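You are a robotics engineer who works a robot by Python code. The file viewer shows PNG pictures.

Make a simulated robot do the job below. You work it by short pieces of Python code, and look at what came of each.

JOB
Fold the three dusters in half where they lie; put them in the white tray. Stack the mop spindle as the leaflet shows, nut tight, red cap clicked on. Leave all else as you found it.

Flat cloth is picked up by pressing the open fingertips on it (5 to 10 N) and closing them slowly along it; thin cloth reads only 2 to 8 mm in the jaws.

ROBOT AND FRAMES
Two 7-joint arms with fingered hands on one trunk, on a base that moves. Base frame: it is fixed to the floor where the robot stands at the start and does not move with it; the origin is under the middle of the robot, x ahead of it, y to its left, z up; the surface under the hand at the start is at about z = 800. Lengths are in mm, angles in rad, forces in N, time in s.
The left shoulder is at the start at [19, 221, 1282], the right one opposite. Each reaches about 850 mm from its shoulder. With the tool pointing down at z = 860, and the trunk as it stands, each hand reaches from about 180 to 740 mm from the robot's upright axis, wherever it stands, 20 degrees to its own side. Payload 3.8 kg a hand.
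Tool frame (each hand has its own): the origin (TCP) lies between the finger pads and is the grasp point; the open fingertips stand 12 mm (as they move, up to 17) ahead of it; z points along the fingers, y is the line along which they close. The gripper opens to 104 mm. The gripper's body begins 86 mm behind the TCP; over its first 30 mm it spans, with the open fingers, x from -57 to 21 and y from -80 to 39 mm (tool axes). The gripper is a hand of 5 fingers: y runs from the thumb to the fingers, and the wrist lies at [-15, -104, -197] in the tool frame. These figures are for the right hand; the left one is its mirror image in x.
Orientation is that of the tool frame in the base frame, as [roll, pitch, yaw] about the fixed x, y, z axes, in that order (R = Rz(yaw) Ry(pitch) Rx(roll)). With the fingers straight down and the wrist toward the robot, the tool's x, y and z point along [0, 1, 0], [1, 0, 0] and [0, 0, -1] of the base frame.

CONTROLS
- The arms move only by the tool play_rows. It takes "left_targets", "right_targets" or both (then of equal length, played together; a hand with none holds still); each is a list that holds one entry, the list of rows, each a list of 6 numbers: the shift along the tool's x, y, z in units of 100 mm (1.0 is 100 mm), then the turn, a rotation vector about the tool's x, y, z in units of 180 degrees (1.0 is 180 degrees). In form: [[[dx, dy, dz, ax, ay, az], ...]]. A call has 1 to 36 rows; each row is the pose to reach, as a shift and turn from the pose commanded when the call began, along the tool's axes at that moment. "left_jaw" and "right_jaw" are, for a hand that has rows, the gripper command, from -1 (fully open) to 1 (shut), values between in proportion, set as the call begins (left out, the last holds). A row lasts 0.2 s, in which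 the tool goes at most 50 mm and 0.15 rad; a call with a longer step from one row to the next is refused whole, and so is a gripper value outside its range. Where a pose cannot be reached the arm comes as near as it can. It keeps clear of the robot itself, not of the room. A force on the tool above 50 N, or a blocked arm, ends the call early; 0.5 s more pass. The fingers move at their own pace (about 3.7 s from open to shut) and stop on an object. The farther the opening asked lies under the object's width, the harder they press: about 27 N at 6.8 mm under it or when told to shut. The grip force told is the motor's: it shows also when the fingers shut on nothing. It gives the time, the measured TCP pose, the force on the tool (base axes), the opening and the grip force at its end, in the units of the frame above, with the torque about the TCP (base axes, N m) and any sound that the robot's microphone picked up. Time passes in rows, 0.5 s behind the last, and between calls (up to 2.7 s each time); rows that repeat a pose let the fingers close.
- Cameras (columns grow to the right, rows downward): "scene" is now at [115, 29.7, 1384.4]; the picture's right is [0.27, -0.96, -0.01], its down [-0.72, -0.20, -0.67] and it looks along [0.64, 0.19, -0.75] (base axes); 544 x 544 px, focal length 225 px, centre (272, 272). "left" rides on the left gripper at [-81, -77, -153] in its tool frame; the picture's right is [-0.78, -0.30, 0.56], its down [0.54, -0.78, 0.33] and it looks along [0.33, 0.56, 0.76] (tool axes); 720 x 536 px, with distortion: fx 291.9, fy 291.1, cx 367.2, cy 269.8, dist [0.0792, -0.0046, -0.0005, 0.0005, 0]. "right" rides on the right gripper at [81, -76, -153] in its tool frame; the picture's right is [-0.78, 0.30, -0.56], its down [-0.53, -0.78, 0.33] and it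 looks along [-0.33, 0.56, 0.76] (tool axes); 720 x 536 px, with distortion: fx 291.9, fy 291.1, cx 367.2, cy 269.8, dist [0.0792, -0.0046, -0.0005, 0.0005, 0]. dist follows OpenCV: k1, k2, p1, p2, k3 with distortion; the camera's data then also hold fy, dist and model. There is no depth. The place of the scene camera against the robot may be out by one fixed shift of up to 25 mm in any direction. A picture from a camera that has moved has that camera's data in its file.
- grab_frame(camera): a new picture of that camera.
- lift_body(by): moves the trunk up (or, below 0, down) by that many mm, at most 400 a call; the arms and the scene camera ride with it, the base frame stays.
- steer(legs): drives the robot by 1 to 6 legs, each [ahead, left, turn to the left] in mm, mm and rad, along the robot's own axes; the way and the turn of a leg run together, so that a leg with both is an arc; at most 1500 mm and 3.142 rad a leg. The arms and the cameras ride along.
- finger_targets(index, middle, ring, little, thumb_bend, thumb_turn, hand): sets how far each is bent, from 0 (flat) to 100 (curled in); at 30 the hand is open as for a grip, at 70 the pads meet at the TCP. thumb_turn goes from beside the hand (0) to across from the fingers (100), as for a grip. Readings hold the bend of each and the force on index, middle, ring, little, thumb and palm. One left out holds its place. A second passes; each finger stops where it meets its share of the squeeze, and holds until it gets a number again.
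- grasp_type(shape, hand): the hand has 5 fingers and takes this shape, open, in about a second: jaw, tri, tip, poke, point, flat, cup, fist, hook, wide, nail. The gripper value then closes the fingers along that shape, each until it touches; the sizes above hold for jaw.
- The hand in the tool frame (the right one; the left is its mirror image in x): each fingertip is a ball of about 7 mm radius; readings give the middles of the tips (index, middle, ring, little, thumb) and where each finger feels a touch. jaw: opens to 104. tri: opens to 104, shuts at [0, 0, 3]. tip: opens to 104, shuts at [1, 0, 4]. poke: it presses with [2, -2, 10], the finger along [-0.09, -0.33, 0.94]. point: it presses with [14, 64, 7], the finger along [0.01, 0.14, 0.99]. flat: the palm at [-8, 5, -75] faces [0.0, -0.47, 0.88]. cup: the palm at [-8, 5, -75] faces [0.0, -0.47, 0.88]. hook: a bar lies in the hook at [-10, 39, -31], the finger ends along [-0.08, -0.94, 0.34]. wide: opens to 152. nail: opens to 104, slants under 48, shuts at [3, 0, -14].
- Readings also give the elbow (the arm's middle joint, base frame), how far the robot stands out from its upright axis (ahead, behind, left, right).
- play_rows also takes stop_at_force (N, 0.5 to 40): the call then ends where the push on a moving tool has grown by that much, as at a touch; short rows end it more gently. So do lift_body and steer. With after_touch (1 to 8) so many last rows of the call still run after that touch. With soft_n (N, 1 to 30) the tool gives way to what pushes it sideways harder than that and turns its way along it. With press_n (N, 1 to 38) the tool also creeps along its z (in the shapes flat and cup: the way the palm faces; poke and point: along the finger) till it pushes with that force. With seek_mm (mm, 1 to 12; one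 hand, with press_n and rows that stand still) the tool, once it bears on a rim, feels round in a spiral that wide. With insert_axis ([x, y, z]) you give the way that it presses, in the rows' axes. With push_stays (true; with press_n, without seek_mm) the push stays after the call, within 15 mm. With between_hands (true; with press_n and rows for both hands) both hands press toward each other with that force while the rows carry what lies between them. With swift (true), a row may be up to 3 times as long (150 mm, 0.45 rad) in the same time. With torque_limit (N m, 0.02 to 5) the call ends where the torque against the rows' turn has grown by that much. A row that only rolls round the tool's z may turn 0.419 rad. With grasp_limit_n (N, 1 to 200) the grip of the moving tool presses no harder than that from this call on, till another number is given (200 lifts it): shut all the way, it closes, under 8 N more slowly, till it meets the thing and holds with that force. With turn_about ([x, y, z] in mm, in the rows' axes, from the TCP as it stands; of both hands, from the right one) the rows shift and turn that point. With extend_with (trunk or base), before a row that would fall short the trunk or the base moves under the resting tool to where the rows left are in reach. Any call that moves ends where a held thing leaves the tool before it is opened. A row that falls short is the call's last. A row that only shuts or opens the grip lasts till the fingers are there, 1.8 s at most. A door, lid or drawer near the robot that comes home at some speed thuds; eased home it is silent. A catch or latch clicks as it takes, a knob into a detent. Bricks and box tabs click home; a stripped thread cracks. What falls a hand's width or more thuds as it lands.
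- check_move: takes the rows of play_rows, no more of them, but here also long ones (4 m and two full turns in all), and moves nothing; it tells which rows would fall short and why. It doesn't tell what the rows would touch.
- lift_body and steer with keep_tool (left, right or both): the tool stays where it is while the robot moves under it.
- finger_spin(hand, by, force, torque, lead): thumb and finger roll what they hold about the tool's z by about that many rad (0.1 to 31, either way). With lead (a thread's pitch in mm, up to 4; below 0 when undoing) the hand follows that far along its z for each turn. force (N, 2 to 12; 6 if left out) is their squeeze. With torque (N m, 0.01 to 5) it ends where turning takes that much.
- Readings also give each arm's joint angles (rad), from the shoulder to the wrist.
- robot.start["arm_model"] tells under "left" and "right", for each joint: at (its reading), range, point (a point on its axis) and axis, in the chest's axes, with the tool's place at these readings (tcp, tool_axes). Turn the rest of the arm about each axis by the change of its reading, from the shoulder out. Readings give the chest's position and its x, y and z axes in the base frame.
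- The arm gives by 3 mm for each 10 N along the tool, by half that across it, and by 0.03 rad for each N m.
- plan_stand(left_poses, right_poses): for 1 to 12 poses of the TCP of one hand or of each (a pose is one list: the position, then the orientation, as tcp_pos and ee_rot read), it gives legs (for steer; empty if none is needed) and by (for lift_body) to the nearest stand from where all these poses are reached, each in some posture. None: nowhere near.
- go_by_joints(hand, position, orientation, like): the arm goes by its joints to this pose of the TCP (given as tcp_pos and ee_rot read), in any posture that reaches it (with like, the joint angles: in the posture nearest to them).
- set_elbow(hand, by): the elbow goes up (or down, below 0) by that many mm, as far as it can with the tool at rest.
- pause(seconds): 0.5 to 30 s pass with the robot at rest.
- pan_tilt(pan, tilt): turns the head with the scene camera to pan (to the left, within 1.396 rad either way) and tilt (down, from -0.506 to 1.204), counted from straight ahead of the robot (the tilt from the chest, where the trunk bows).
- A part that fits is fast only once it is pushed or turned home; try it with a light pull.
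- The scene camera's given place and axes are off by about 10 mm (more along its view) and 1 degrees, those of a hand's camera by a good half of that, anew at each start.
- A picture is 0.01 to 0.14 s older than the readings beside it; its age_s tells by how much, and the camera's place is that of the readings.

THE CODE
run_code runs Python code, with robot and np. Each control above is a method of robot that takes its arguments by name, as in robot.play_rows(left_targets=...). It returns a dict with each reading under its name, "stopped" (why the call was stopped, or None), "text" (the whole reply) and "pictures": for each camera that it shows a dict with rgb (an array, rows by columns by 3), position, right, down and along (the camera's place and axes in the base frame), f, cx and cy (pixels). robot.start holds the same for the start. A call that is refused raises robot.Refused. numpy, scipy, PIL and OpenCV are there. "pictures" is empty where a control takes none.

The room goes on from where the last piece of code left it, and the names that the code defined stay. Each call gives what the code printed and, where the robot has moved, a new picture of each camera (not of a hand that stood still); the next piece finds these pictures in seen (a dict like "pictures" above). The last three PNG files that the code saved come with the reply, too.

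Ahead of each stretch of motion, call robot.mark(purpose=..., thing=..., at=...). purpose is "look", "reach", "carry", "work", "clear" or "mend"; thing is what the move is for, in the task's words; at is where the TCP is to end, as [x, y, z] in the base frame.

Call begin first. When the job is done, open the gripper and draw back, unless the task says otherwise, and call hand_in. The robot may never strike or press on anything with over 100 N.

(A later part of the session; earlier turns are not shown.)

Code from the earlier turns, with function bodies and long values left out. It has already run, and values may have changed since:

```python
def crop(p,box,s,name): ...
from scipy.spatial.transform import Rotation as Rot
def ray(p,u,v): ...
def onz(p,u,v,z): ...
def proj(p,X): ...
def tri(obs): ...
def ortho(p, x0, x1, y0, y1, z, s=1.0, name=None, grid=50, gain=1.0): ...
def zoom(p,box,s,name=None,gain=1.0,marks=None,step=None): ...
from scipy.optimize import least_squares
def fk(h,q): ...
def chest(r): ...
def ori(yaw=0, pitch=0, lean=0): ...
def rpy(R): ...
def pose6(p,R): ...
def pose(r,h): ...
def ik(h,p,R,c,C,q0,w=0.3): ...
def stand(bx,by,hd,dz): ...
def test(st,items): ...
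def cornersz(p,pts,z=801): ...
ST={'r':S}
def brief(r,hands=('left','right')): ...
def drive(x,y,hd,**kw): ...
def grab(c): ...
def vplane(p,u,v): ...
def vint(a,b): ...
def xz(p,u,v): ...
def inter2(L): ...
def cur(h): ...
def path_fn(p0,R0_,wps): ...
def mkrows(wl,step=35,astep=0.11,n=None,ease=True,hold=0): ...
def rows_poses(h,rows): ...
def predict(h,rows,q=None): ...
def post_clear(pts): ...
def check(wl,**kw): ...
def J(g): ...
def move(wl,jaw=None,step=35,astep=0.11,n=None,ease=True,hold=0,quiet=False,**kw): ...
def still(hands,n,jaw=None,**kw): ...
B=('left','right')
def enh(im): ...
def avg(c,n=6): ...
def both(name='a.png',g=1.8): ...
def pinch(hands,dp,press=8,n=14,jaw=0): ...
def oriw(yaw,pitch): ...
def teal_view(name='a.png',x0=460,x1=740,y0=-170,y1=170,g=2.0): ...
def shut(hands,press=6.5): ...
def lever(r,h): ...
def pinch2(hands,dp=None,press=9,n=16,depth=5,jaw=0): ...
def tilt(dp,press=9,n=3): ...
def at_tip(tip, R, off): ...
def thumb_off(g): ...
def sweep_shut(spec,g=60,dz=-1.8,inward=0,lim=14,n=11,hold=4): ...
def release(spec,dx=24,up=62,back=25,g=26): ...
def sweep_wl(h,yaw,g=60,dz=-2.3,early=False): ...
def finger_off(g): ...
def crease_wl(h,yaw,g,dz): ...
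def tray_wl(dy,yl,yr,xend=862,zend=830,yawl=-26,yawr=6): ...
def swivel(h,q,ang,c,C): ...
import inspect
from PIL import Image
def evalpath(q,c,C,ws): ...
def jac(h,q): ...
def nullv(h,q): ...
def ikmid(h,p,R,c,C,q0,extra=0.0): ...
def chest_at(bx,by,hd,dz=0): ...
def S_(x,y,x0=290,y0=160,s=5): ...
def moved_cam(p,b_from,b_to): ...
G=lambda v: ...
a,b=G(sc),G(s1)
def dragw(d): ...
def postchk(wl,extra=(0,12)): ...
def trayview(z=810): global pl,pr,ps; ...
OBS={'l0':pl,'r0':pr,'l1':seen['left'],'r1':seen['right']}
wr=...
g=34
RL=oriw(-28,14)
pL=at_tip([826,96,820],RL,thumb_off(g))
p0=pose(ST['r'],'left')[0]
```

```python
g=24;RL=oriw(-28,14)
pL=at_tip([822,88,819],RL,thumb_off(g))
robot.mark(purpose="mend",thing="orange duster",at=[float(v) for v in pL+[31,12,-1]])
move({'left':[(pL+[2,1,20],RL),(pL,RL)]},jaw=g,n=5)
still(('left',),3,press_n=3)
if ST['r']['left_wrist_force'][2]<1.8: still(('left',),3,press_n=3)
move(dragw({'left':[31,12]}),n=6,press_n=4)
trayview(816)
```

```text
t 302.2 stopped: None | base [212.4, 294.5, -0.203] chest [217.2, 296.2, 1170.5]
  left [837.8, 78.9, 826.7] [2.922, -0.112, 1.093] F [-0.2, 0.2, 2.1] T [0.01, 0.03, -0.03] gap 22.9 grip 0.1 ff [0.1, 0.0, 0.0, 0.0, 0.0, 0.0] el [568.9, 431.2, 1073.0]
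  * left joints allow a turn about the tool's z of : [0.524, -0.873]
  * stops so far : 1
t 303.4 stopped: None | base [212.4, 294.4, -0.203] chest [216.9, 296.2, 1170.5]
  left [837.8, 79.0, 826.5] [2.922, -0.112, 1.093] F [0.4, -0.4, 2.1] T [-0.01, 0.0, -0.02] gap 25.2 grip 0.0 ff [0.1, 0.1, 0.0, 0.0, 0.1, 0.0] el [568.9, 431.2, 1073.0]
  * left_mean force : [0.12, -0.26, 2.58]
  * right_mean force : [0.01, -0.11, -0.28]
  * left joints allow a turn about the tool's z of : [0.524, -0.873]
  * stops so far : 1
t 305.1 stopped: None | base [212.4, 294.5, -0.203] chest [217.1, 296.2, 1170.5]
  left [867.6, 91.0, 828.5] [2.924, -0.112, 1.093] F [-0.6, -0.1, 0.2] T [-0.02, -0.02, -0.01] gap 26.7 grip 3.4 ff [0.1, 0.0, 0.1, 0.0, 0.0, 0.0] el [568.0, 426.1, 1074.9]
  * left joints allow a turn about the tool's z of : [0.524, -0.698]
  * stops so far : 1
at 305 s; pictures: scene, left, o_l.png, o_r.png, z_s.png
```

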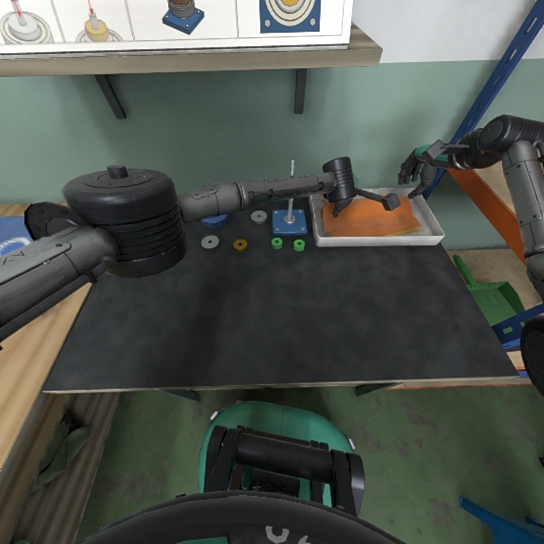

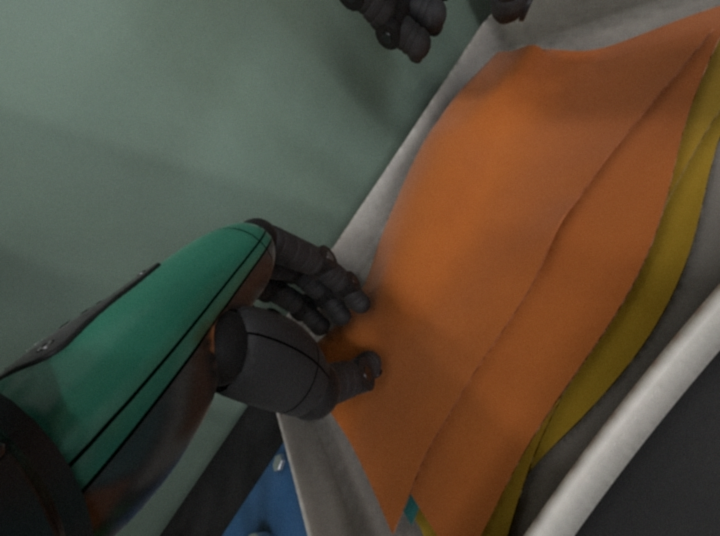

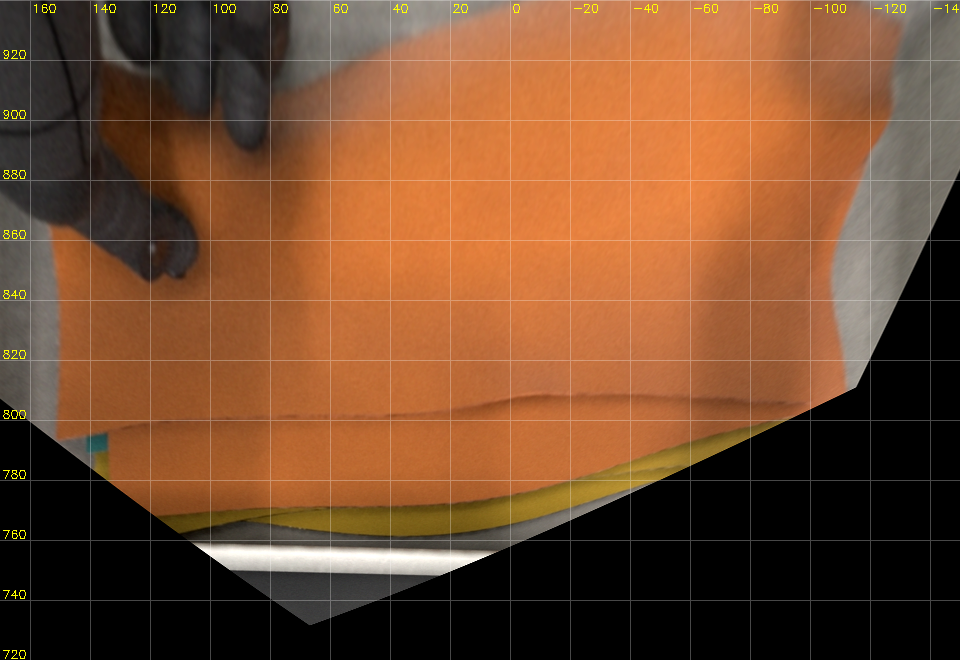

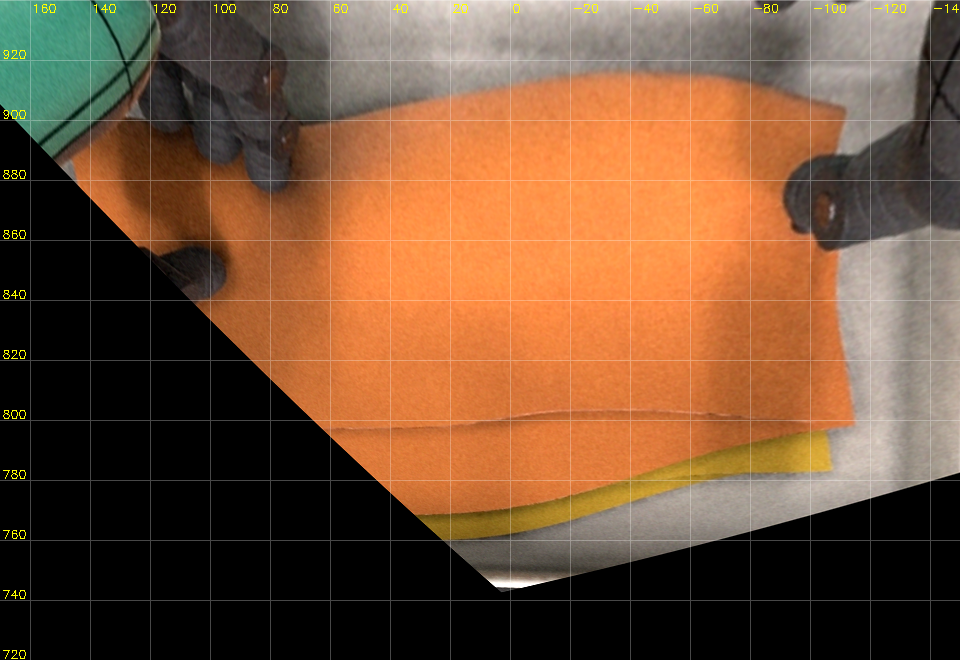

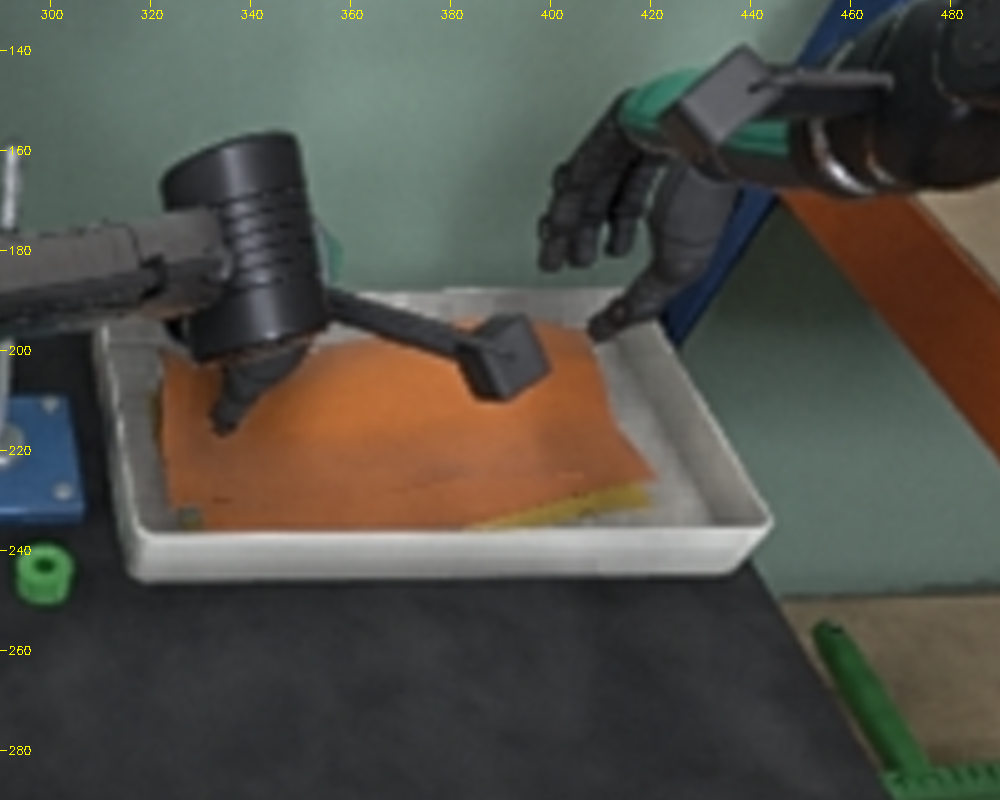

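```python
robot.mark(purpose="work",thing="orange duster",at=[840,77,828])
move(dragw({'left':[-14,-7]}),n=4)
trayview(816)
```

```text
t 306.1 stopped: stopped in row 3 (left hand): the held thing left the tool; the commanded pose is now the measured one | base [212.4, 294.5, -0.203] chest [217.2, 296.2, 1170.5]
  left [859.0, 87.0, 828.2] [2.922, -0.114, 1.094] F [0.6, 0.4, -0.1] T [-0.03, -0.01, -0.03] gap 22.6 grip 0.0 ff [0.0, 0.0, 0.0, 0.1, 0.0, 0.0] el [567.9, 427.8, 1074.0]
  * left joints allow a turn about the tool's z of : [0.524, -0.698]
  * stops so far : 1
  * stopped in row 3 (left hand) : the held thing left the tool; the commanded pose is now the measured one
at 306 s; pictures: scene, left, o_l.png, o_r.png, z_s.png
```

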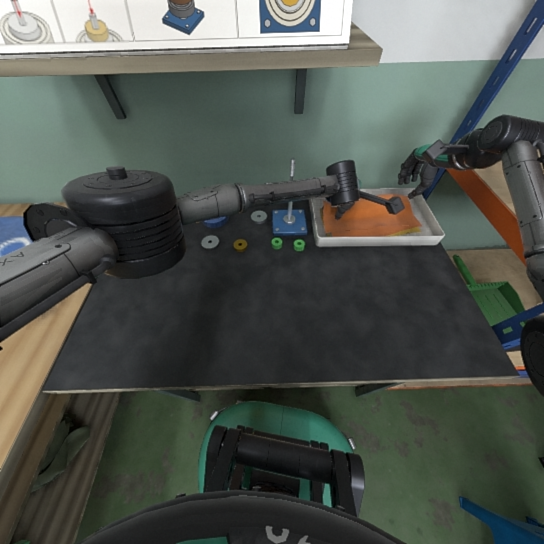

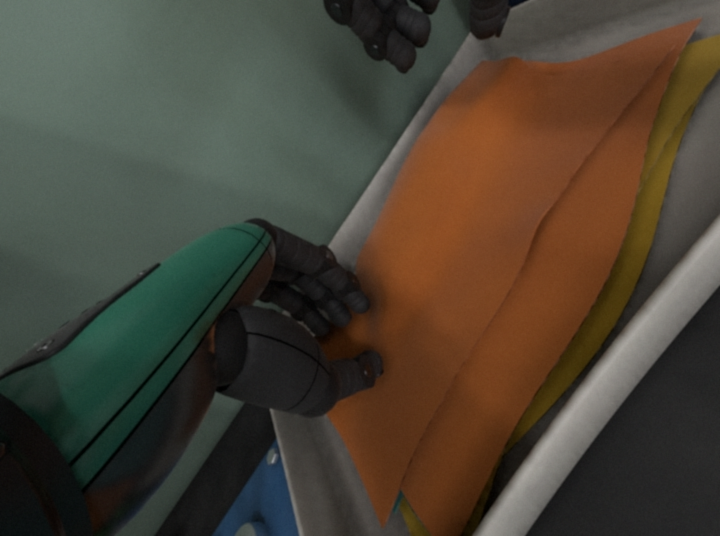

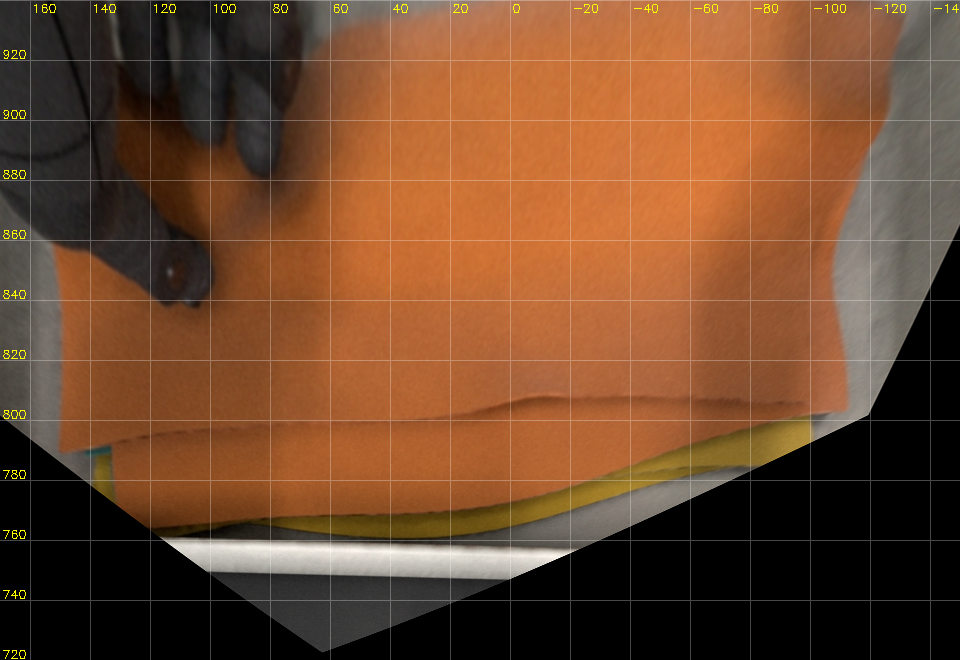

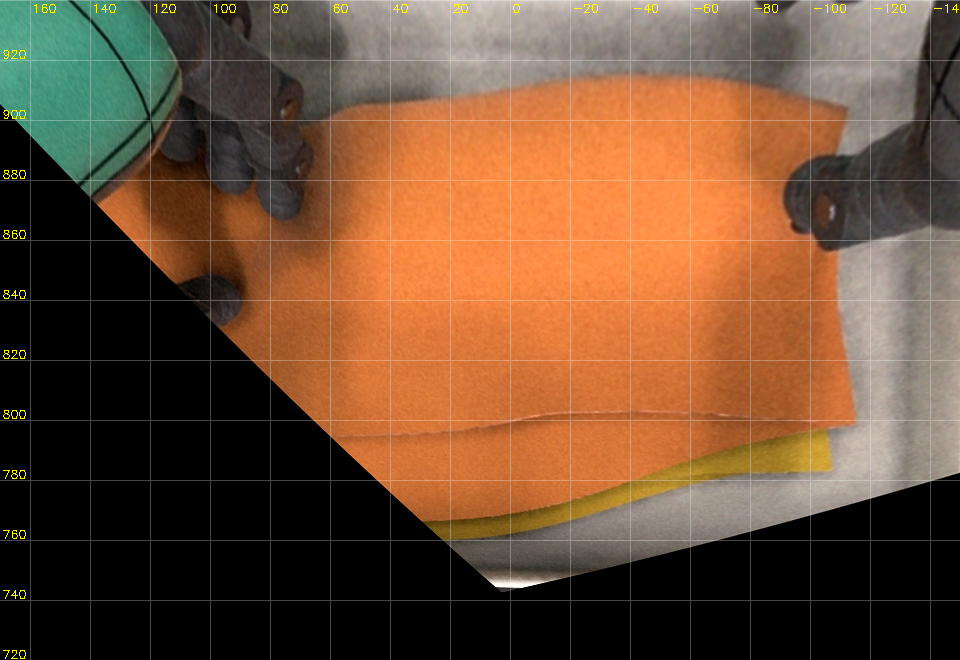

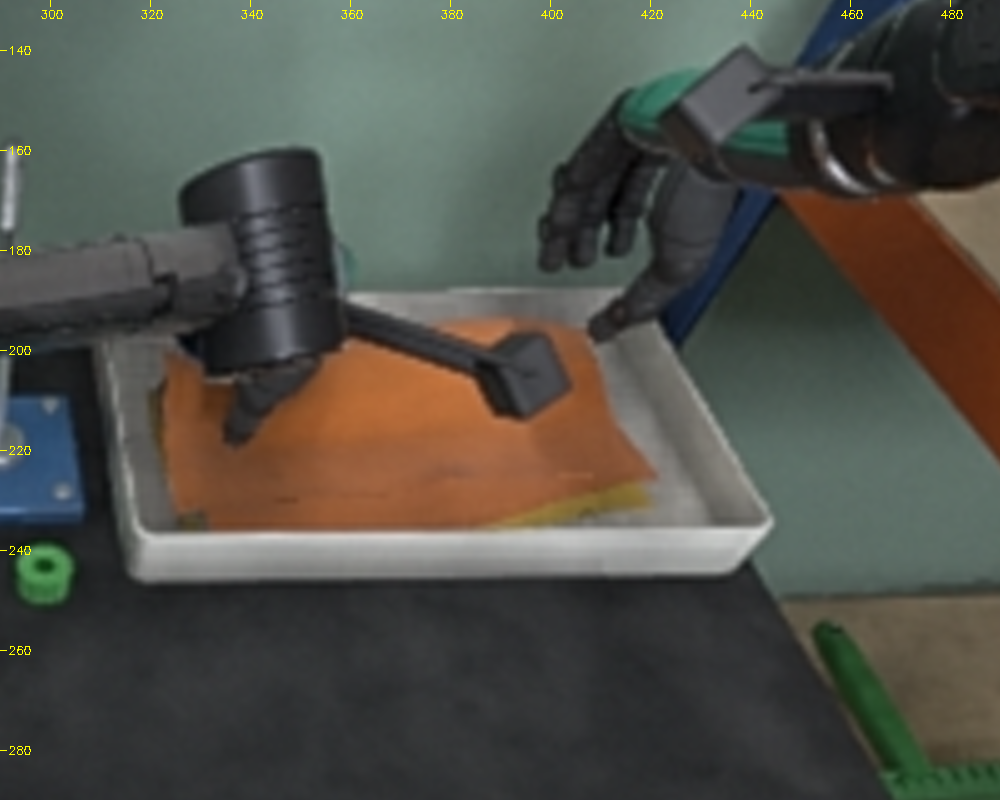

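```python
def sheet(items,name,s=4,gain=1.5):
    ims=[zoom(p,b,s,None,gain) for p,b in items]
    ims=[Image.fromarray(i) if isinstance(i,np.ndarray) else i for i in ims]
    W=sum(i.width for i in ims);H=max(i.height for i in ims);o=Image.new('RGB',(W,H));x=0
    for i in ims: o.paste(i,(x,0));x+=i.width
    o.save(name)
zoom(OBS['l0'],(290,0,530,310),4,'a.png',1.9)
zoom(OBS['r2'],(190,0,590,270),3,'b.png',1.9)
zoom(OBS['r0'],(0,0,280,180),4,'c.png',1.6)
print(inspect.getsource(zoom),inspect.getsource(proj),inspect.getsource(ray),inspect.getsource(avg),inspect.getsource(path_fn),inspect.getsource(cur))
print({k:v for k,v in OBS['l0'].items() if k!='rgb'})
```

```text
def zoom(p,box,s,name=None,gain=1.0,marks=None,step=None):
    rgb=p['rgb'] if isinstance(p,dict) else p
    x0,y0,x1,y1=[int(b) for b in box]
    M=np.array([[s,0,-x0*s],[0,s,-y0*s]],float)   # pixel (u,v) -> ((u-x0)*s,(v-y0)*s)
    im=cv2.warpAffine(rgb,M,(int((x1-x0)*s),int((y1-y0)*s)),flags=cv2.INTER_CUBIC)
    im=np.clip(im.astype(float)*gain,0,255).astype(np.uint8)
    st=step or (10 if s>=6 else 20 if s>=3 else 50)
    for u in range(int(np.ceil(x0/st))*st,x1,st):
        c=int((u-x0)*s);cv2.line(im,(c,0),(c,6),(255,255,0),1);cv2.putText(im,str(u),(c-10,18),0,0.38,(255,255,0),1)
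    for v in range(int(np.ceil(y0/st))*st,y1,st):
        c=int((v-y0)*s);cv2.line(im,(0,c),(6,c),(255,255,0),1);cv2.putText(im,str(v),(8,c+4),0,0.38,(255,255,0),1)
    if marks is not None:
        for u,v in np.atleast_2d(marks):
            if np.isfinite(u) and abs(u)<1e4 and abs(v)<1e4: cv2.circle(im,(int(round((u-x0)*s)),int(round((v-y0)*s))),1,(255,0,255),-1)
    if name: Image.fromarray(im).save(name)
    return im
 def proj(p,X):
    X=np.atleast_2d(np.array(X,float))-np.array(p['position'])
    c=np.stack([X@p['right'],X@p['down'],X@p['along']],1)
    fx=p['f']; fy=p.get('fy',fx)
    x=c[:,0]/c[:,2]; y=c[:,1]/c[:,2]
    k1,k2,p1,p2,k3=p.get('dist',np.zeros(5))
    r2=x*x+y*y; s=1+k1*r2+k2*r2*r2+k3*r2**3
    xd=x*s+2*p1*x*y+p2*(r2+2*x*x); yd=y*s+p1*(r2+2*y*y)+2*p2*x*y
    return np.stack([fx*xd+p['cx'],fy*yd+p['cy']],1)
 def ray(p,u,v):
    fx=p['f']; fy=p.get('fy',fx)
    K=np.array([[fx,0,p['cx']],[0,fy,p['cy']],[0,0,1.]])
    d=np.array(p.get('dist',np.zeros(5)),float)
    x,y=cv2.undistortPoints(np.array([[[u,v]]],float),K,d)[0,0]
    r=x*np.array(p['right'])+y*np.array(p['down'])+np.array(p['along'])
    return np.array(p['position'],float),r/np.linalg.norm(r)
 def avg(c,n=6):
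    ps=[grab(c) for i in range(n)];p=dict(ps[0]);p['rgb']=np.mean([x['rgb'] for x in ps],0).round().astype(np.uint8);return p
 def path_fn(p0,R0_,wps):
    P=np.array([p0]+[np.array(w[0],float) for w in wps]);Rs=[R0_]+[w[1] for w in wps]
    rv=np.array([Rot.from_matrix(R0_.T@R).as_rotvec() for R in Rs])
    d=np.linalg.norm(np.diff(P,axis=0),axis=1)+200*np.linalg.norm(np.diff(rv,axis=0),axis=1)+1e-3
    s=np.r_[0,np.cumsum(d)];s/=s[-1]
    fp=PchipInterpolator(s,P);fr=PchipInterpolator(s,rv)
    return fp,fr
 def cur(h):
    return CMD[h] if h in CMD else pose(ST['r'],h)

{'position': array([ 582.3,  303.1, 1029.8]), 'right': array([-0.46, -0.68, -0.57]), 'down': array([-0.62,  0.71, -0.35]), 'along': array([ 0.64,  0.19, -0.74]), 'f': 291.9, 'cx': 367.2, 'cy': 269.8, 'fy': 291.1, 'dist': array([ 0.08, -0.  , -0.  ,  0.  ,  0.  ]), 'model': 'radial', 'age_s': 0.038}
at 306 s; pictures: a.png, b.png, c.png
```

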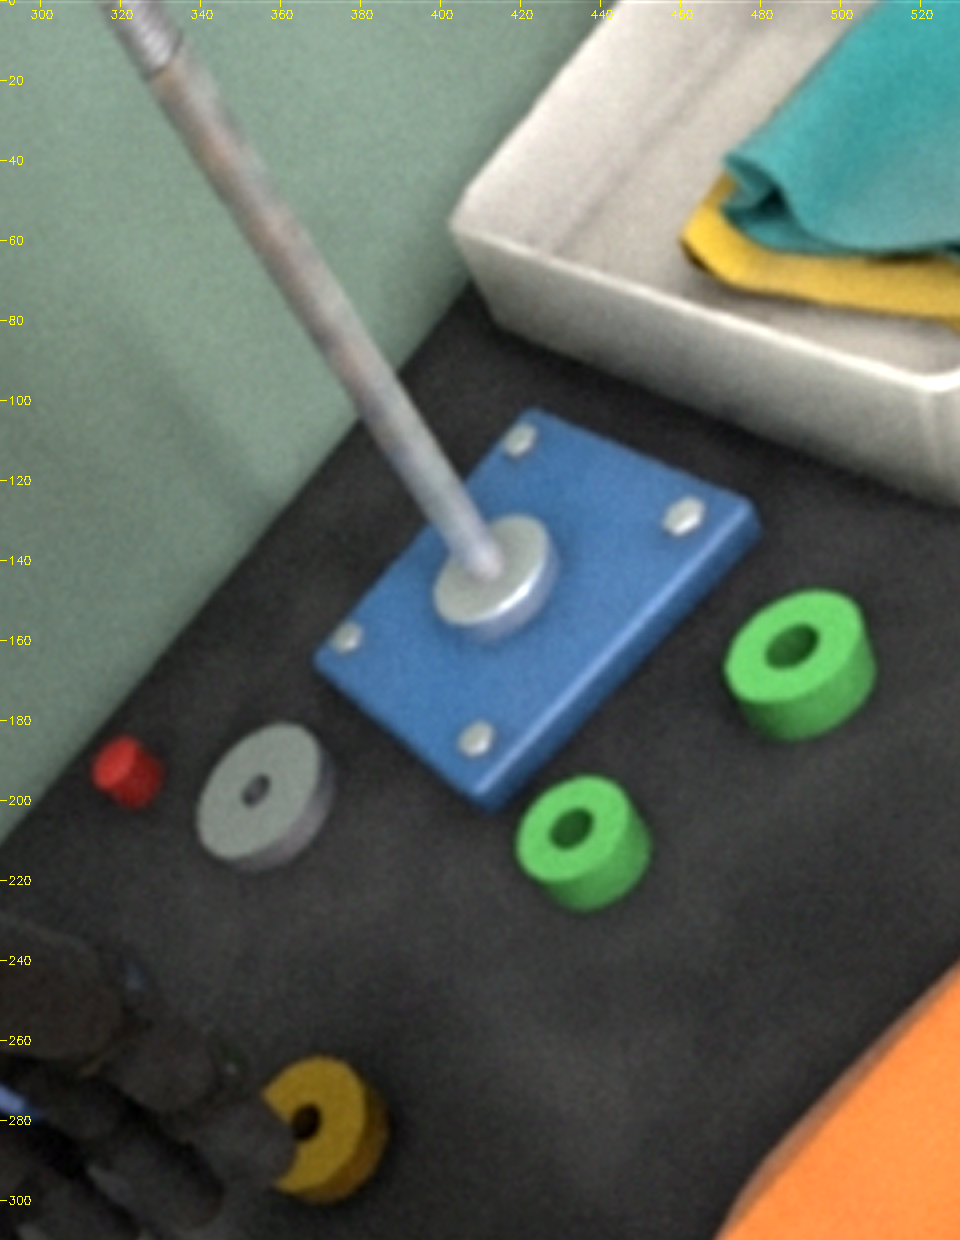

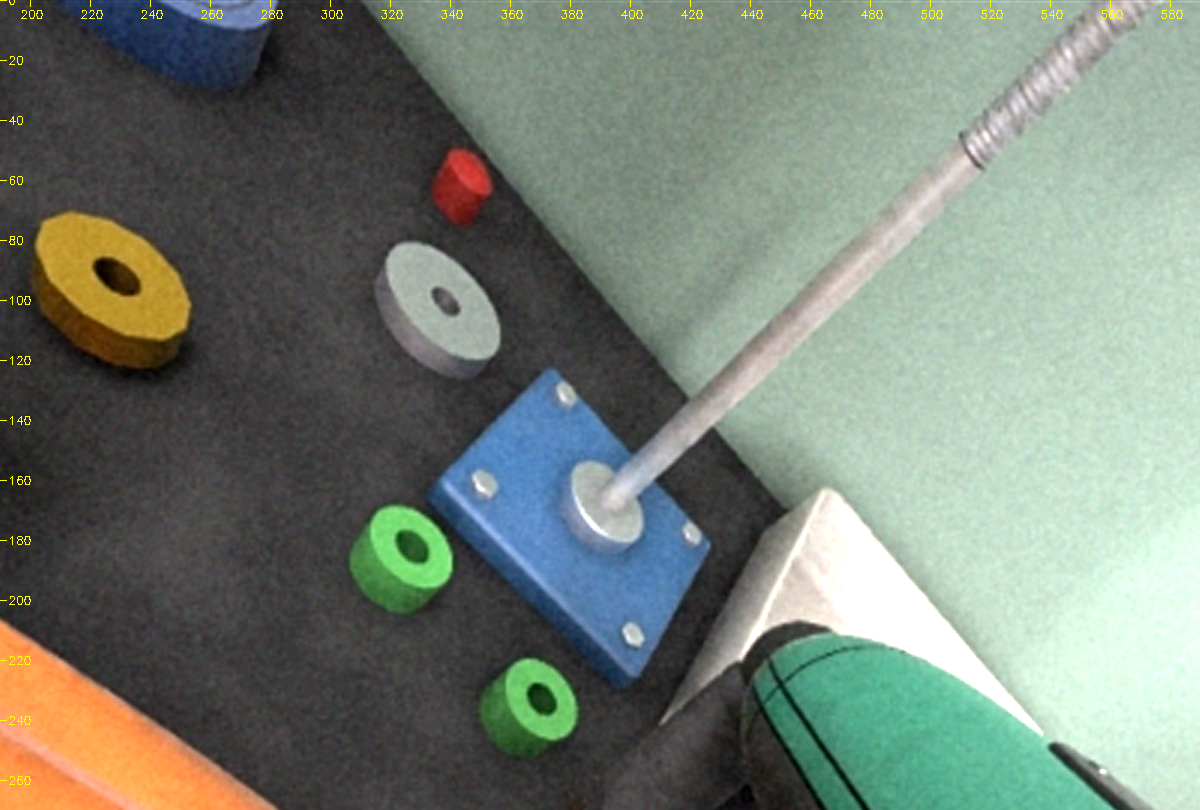

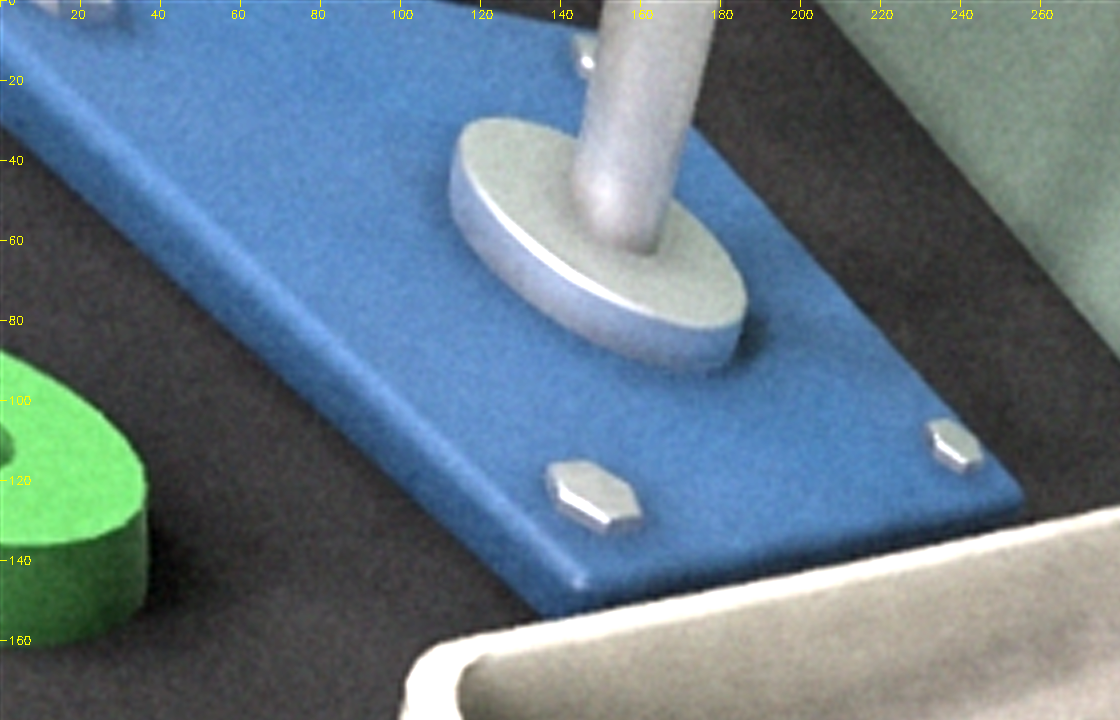

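```python
L0=lambda x,y:(290+x/4,y/4);R2=lambda x,y:(190+x/3,y/3);R0_=lambda x,y:(x/4,y/4)
PK={'l0':{'bFR':L0(518,438),'bNR':L0(683,514),'bFL':L0(346,636),'bNL':L0(476,738),'g1':L0(792,646),'g2':L0(571,828),'w1':L0(256,790),'cap':L0(117,763),'nut':L0(304,1122)},
    'r2':{'bFR':R2(692,534),'bNR':R2(633,633),'bFL':R2(566,393),'bNL':R2(485,483),'g1':R2(542,698),'g2':R2(412,546),'w1':R2(446,301),'cap':R2(469,174),'nut':R2(117,276)},
    'r0':{'bFR':R0_(956,442),'bNR':R0_(594,491)}}
X0={k:tri([(OBS[v],)+PK[v][k] for v in ('l0','r2')])[0] for k in PK['l0']}
for k,v in X0.items(): print(k,v.round(1))
zoom(OBS['l1'],(240,50,450,210),5,'a.png',2.2)
zoom(OBS['l2'],(250,60,460,270),5,'b.png',2.2)
zoom(OBS['r1'],(200,20,460,260),4,'c.png',1.9)
```

```text
bFR [943.6 178.6 763.8]
bNR [847.  183.6 775.8]
bFL [936.9 263.2 769.4]
bNL [849.3 263.5 774.2]
g1 [783.6 201.8 778.9]
g2 [794.5 267.3 778.2]
w1 [925.5 322.4 763.9]
cap [1004.4  356.1  763.8]
nut [789.2 375.5 779.1]
at 306 s; pictures: a.png, b.png, c.png
```

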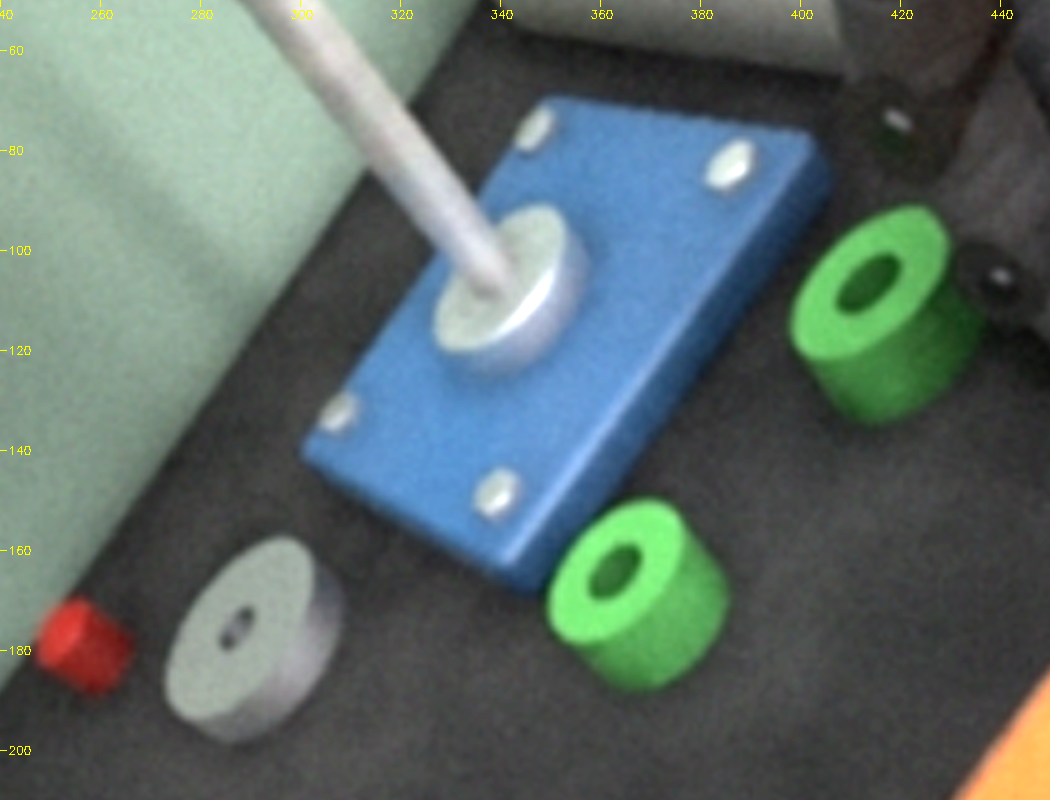

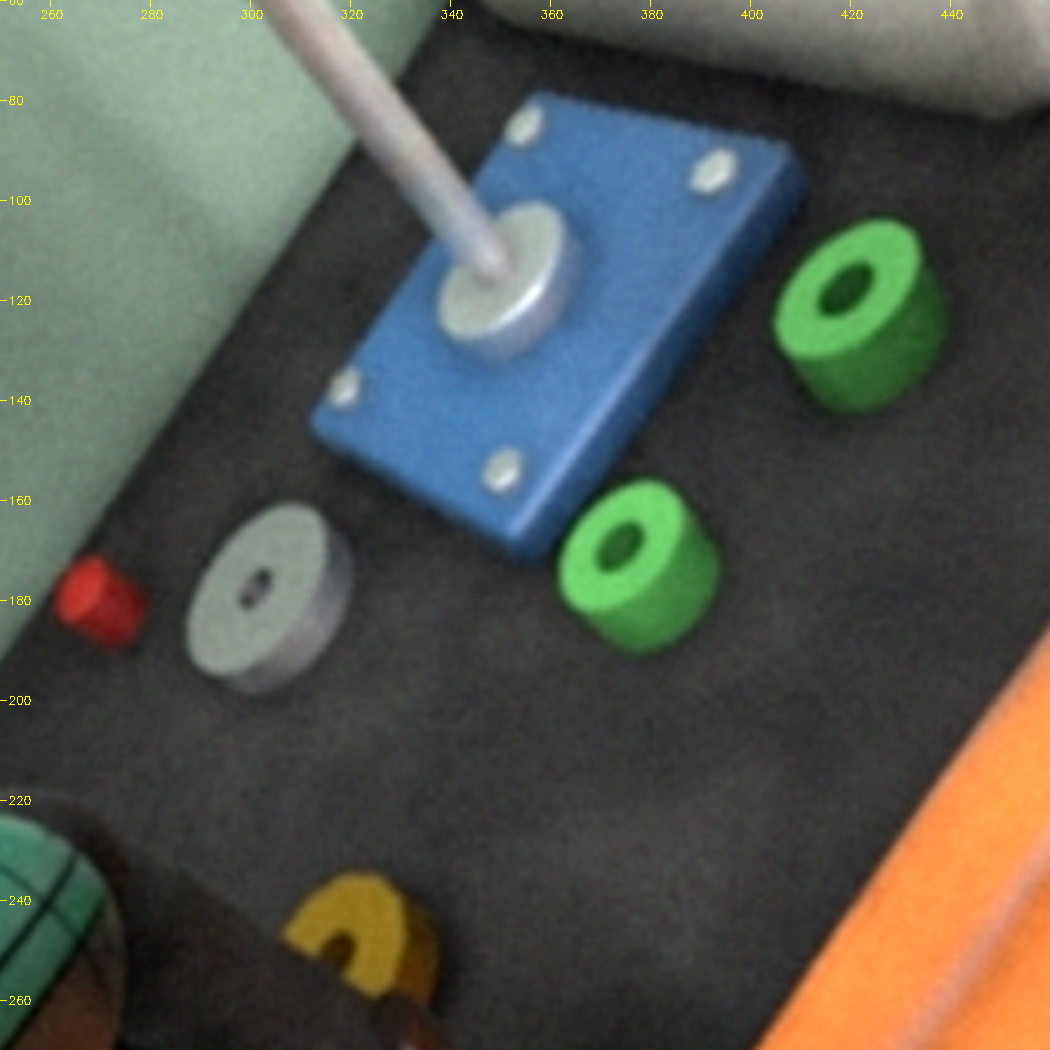

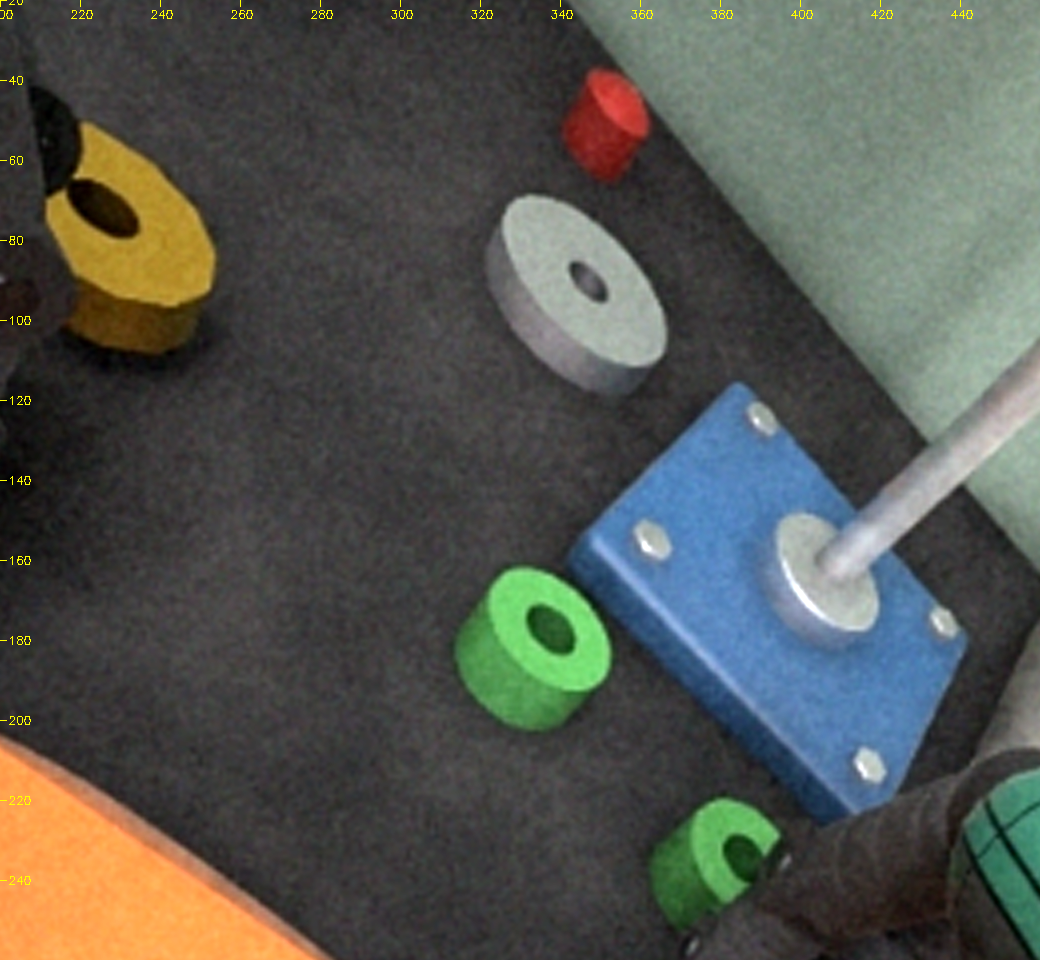

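```python
L1=lambda x,y:(240+x/5,50+y/5);L2=lambda x,y:(250+x/5,60+y/5);R1=lambda x,y:(200+x/4,20+y/4)
PK['l1']={'bFR':L1(533,126),'bNR':L1(729,164),'bFL':L1(337,411),'bNL':L1(496,491),'g1':L1(868,283),'g2':L1(615,573),'w1':L1(237,628),'cap':L1(64,631)}
PK['l2']={'bFR':L2(523,123),'bNR':L2(712,170),'bFL':L2(344,386),'bNL':L2(502,469),'g1':L2(846,289),'g2':L2(619,546),'w1':L2(256,588),'cap':L2(82,587)}
PK['r1']={'bFR':R1(944,622),'bNR':R1(870,764),'bFL':R1(763,416),'bNL':R1(653,538),'g2':R1(551,629),'w1':R1(589,281),'cap':R1(618,105),'nut':R1(104,208)}
# nominal camera in tool frame
r=ST['r'];CAMT={}
for h,p_ in (('left',grab('left')),('right',grab('right'))):
    P,R=pose(r,h);CAMT[h]=(R.T@(p_['position']-P),R.T@np.stack([p_['right'],p_['down'],p_['along']],1));print(h,CAMT[h][0],r[h+'_fingertips'])
CAL={'left':np.zeros(6),'right':np.zeros(6)}
def cc(p,x):   # corrected camera: x = shift (camera axes, mm), rotation (camera axes, rad)
    A=np.stack([p['right'],p['down'],p['along']],1);o=dict(p)
    o['position']=np.array(p['position'])+A@x[:3];A2=A@Rot.from_rotvec(x[3:]).as_matrix()
    o['right'],o['down'],o['along']=A2.T;return o
def toolcam(h,p):
    o=dict(p);o['position']=CAMT[h][0];o['right'],o['down'],o['along']=CAMT[h][1].T;return o
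TIPS={'left':[([-6,33,4],(353.2,286)),([11,33,4.5],(334.4,300)),([27.5,34,0],(314.4,308)),([0,-33,3],(380.8,388))],
      'right':[([6,33,4],(367.2,278)),([-11,33,4.5],(386,290.4)),([-27.5,34,0],(405.2,298.8)),([0,-33,3],(338.8,372))]}
for h in B:
    for X,uv in TIPS[h]: print(h,X,uv,proj(toolcam(h,OBS[h[0]+'1']),X).round(1))
```

```text
left [ -80.36  -76.67 -152.36] [[-5.9, 18.7, 4.4], [10.7, 19.0, 3.9], [27.0, 18.4, 0.1], [42.7, 21.1, -11.6], [0.7, -19.4, 3.4]]
right [  80.06  -76.25 -151.81] [[6.4, 24.6, 3.8], [-11.0, 23.1, 4.3], [-28.8, 25.0, -0.2], [-42.6, 27.5, -11.6], [0.1, -25.2, 2.3]]
left [-6, 33, 4] (353.2, 286) [[363.  279.1]]
left [11, 33, 4.5] (334.4, 300) [[345.2 291.6]]
left [27.5, 34, 0] (314.4, 308) [[324.1 300.4]]
left [0, -33, 3] (380.8, 388) [[387.  375.2]]
right [6, 33, 4] (367.2, 278) [[371.7 279.5]]
right [-11, 33, 4.5] (386, 290.4) [[389.6 292.1]]
right [-27.5, 34, 0] (405.2, 298.8) [[410.8 300.8]]
right [0, -33, 3] (338.8, 372) [[347.7 376. ]]
at 306 s; pictures: none, as the robot has not moved
```

```python
HAND=lambda v:'left' if v[0]=='l' else 'right'
def BA(views,X0,zprior={},sp=0.8,sr=0.004,verbose=True):
    keys=[k for k in X0 if sum(k in PK[v] for v in views)>=1]
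    def unpack(x):
        return {'left':x[:6],'right':x[6:12]},{k:x[12+3*i:15+3*i] for i,k in enumerate(keys)},{v:x[12+3*len(keys)+6*i:18+3*len(keys)+6*i] for i,v in enumerate(views)}
    def f(x):
        cal,X,dv=unpack(x);o=[]
        for h in B:
            o+=list(cal[h][:3]/4)+list(cal[h][3:]/0.012)
            tc=cc(toolcam(h,OBS[h[0]+'1']),cal[h])
            for T,uv in TIPS[h]: o+=list((proj(tc,T)[0]-uv)/(1.5 if T[1]>0 else 4))
        for v in views:
            cam=cc(OBS[v],cal[HAND(v)]+dv[v]);o+=list(dv[v][:3]/sp)+list(dv[v][3:]/sr)
            for k,uv in PK[v].items():
                if k in X: o+=list((proj(cam,X[k])[0]-uv)/0.4)
        zb=[X[k][2] for k in ('bFR','bNR','bFL','bNL')];o+=[(z-np.mean(zb))/0.3 for z in zb];o.append((X['g1'][2]-X['g2'][2])/0.3)
        for k,(z,s) in zprior.items(): o.append((X[k][2]-z)/s)
        return np.array(o)
    x0=np.r_[np.zeros(12),np.concatenate([X0[k] for k in keys]),np.zeros(6*len(views))]
    s=least_squares(f,x0,x_scale='jac');cal,X,dv=unpack(s.x)
    if verbose:
        print('cost',round(s.cost,1),'n',len(s.fun))
        for h in B: print(h,cal[h][:3].round(1),np.degrees(cal[h][3:]).round(2))
        for k in keys: print(k,X[k].round(1))
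        for v in views: print(v,dv[v][:3].round(1),np.degrees(dv[v][3:]).round(2))
    return cal,X,dv
X0={k:onz(OBS['l0'],*PK['l0'][k],815) for k in PK['l0']}
cal,X,dv=BA(['l0','l1','l2','r0','r1','r2'],X0)
CAL=cal
```

```text
cost 9.5 n 157
left [ 5.4 -3.4  1.7] [0.51 0.42 0.43]
right [ 0.8  1.4 -2. ] [ 0.11  0.63 -0.11]
bFR [873.1 191.3 812.3]
bNR [805.1 192.3 812.5]
bFL [874.  259.6 812.4]
bNL [806.  260.2 812.3]
g1 [754.4 207.  811.6]
g2 [763.5 263.3 811.6]
w1 [865.6 308.5 807. ]
cap [923.1 334.4 811.8]
nut [759.8 356.2 811.8]
l0 [0.1 0.  0. ] [0.02 0.03 0.05]
l1 [ 0.1 -0.1 -0.1] [ 0.02 -0.02 -0.  ]
l2 [-0.  -0.1  0.1] [ 0.04  0.   -0.01]
r0 [-0.1  0.   0.3] [-0.06 -0.05 -0.04]
r1 [-0.1 -0.1 -0.2] [0.06 0.03 0.01]
r2 [-0.  -0.  -0.1] [0.07 0.04 0.04]
at 306 s; pictures: none, as the robot has not moved
```

```python
def CC(p,h=None):
    if h is None: h='left' if np.cross(p['right'],p['down'])@p['along']>0 and p.get('_h','left')=='left' else 'right'
    return cc(p,CAL[h])
OC={v:cc(OBS[v],CAL[HAND(v)]+dv[v]) for v in dv}
def circ(c,r,z,n=48):
    a=np.linspace(0,2*np.pi,n,endpoint=False);return np.stack([c[0]+r*np.cos(a),c[1]+r*np.sin(a),np.full(n,z)],1)
def over(p,cyl,s=8,half=30,gain=1.8):
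    pts=np.vstack([proj(p,circ(c,r,z)) for c,r,z in cyl]);m=pts.mean(0)
    return zoom(p,(m[0]-half,m[1]-half,m[0]+half,m[1]+half),s,None,gain,marks=pts)
def mos(ims,name,nc=3):
    h=max(i.shape[0] for i in ims);w=max(i.shape[1] for i in ims);nr=-(-len(ims)//nc);o=np.zeros((nr*h,nc*w,3),np.uint8)
    for k,i in enumerate(ims): o[(k//nc)*h:(k//nc)*h+i.shape[0],(k%nc)*w:(k%nc)*w+i.shape[1]]=i
    Image.fromarray(o).save(name)
ROD=np.array([839.5,225.9]);zb=797
ims=[]
for v in ('r2',):
    p_=OC[v]
    ims+=[over(p_,[(X['g2'],14,811.6),(X['g2'],5.5,811.6),(X['g2'],14,zb)]),over(p_,[(X['w1'],21,807),(X['w1'],5.5,807),(X['w1'],21,zb)]),
          over(p_,[(X['nut'],17,811.8),(X['nut'],5,811.8),(X['nut'],17,zb)]),over(p_,[(X['cap'],9,811.8),(X['cap'],9,zb)])]
ims.append(over(OC['r0'],[(ROD,15,817),(ROD,5,817),(ROD,15,811)],s=5,half=48))
ims.append(over(OC['r2'],[(ROD,5,z) for z in (920,930,940,950,960)],s=4,half=60))
mos(ims,'a.png')
```

```text
at 306 s; pictures: a.png
```

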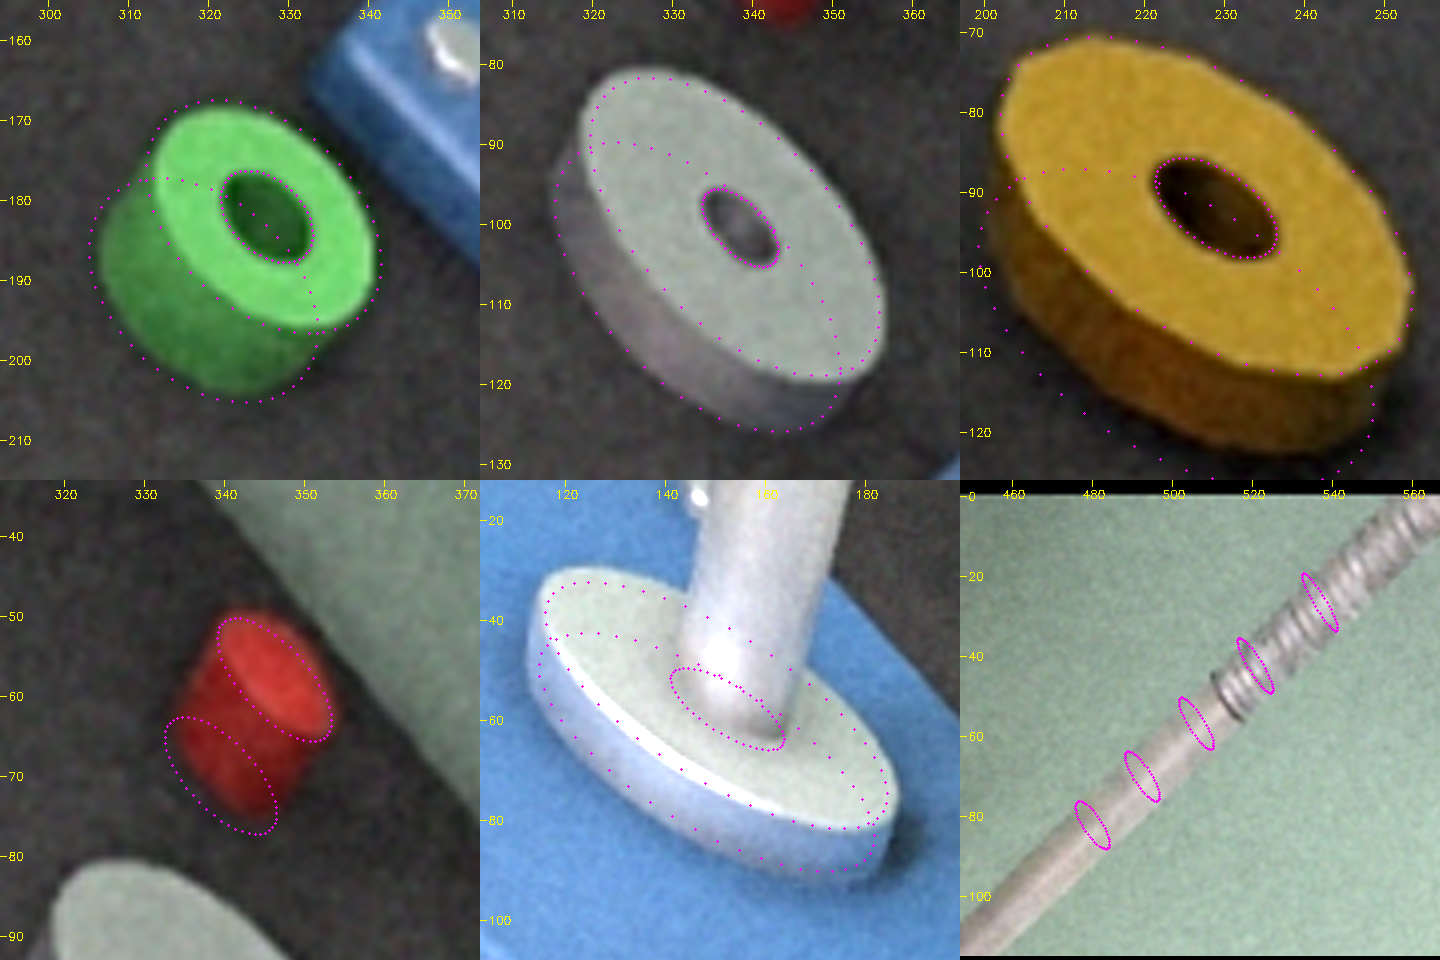

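```python
psa=avg('scene',8)
zoom(psa,(115,150,325,270),6,'a.png',1.2)
zoom(b,(110,200,290,300),7,'b.png',1.2)
zoom(a,(160,175,310,265),8,'c.png',1.2)
```

```text
at 306 s; pictures: a.png, b.png, c.png
```

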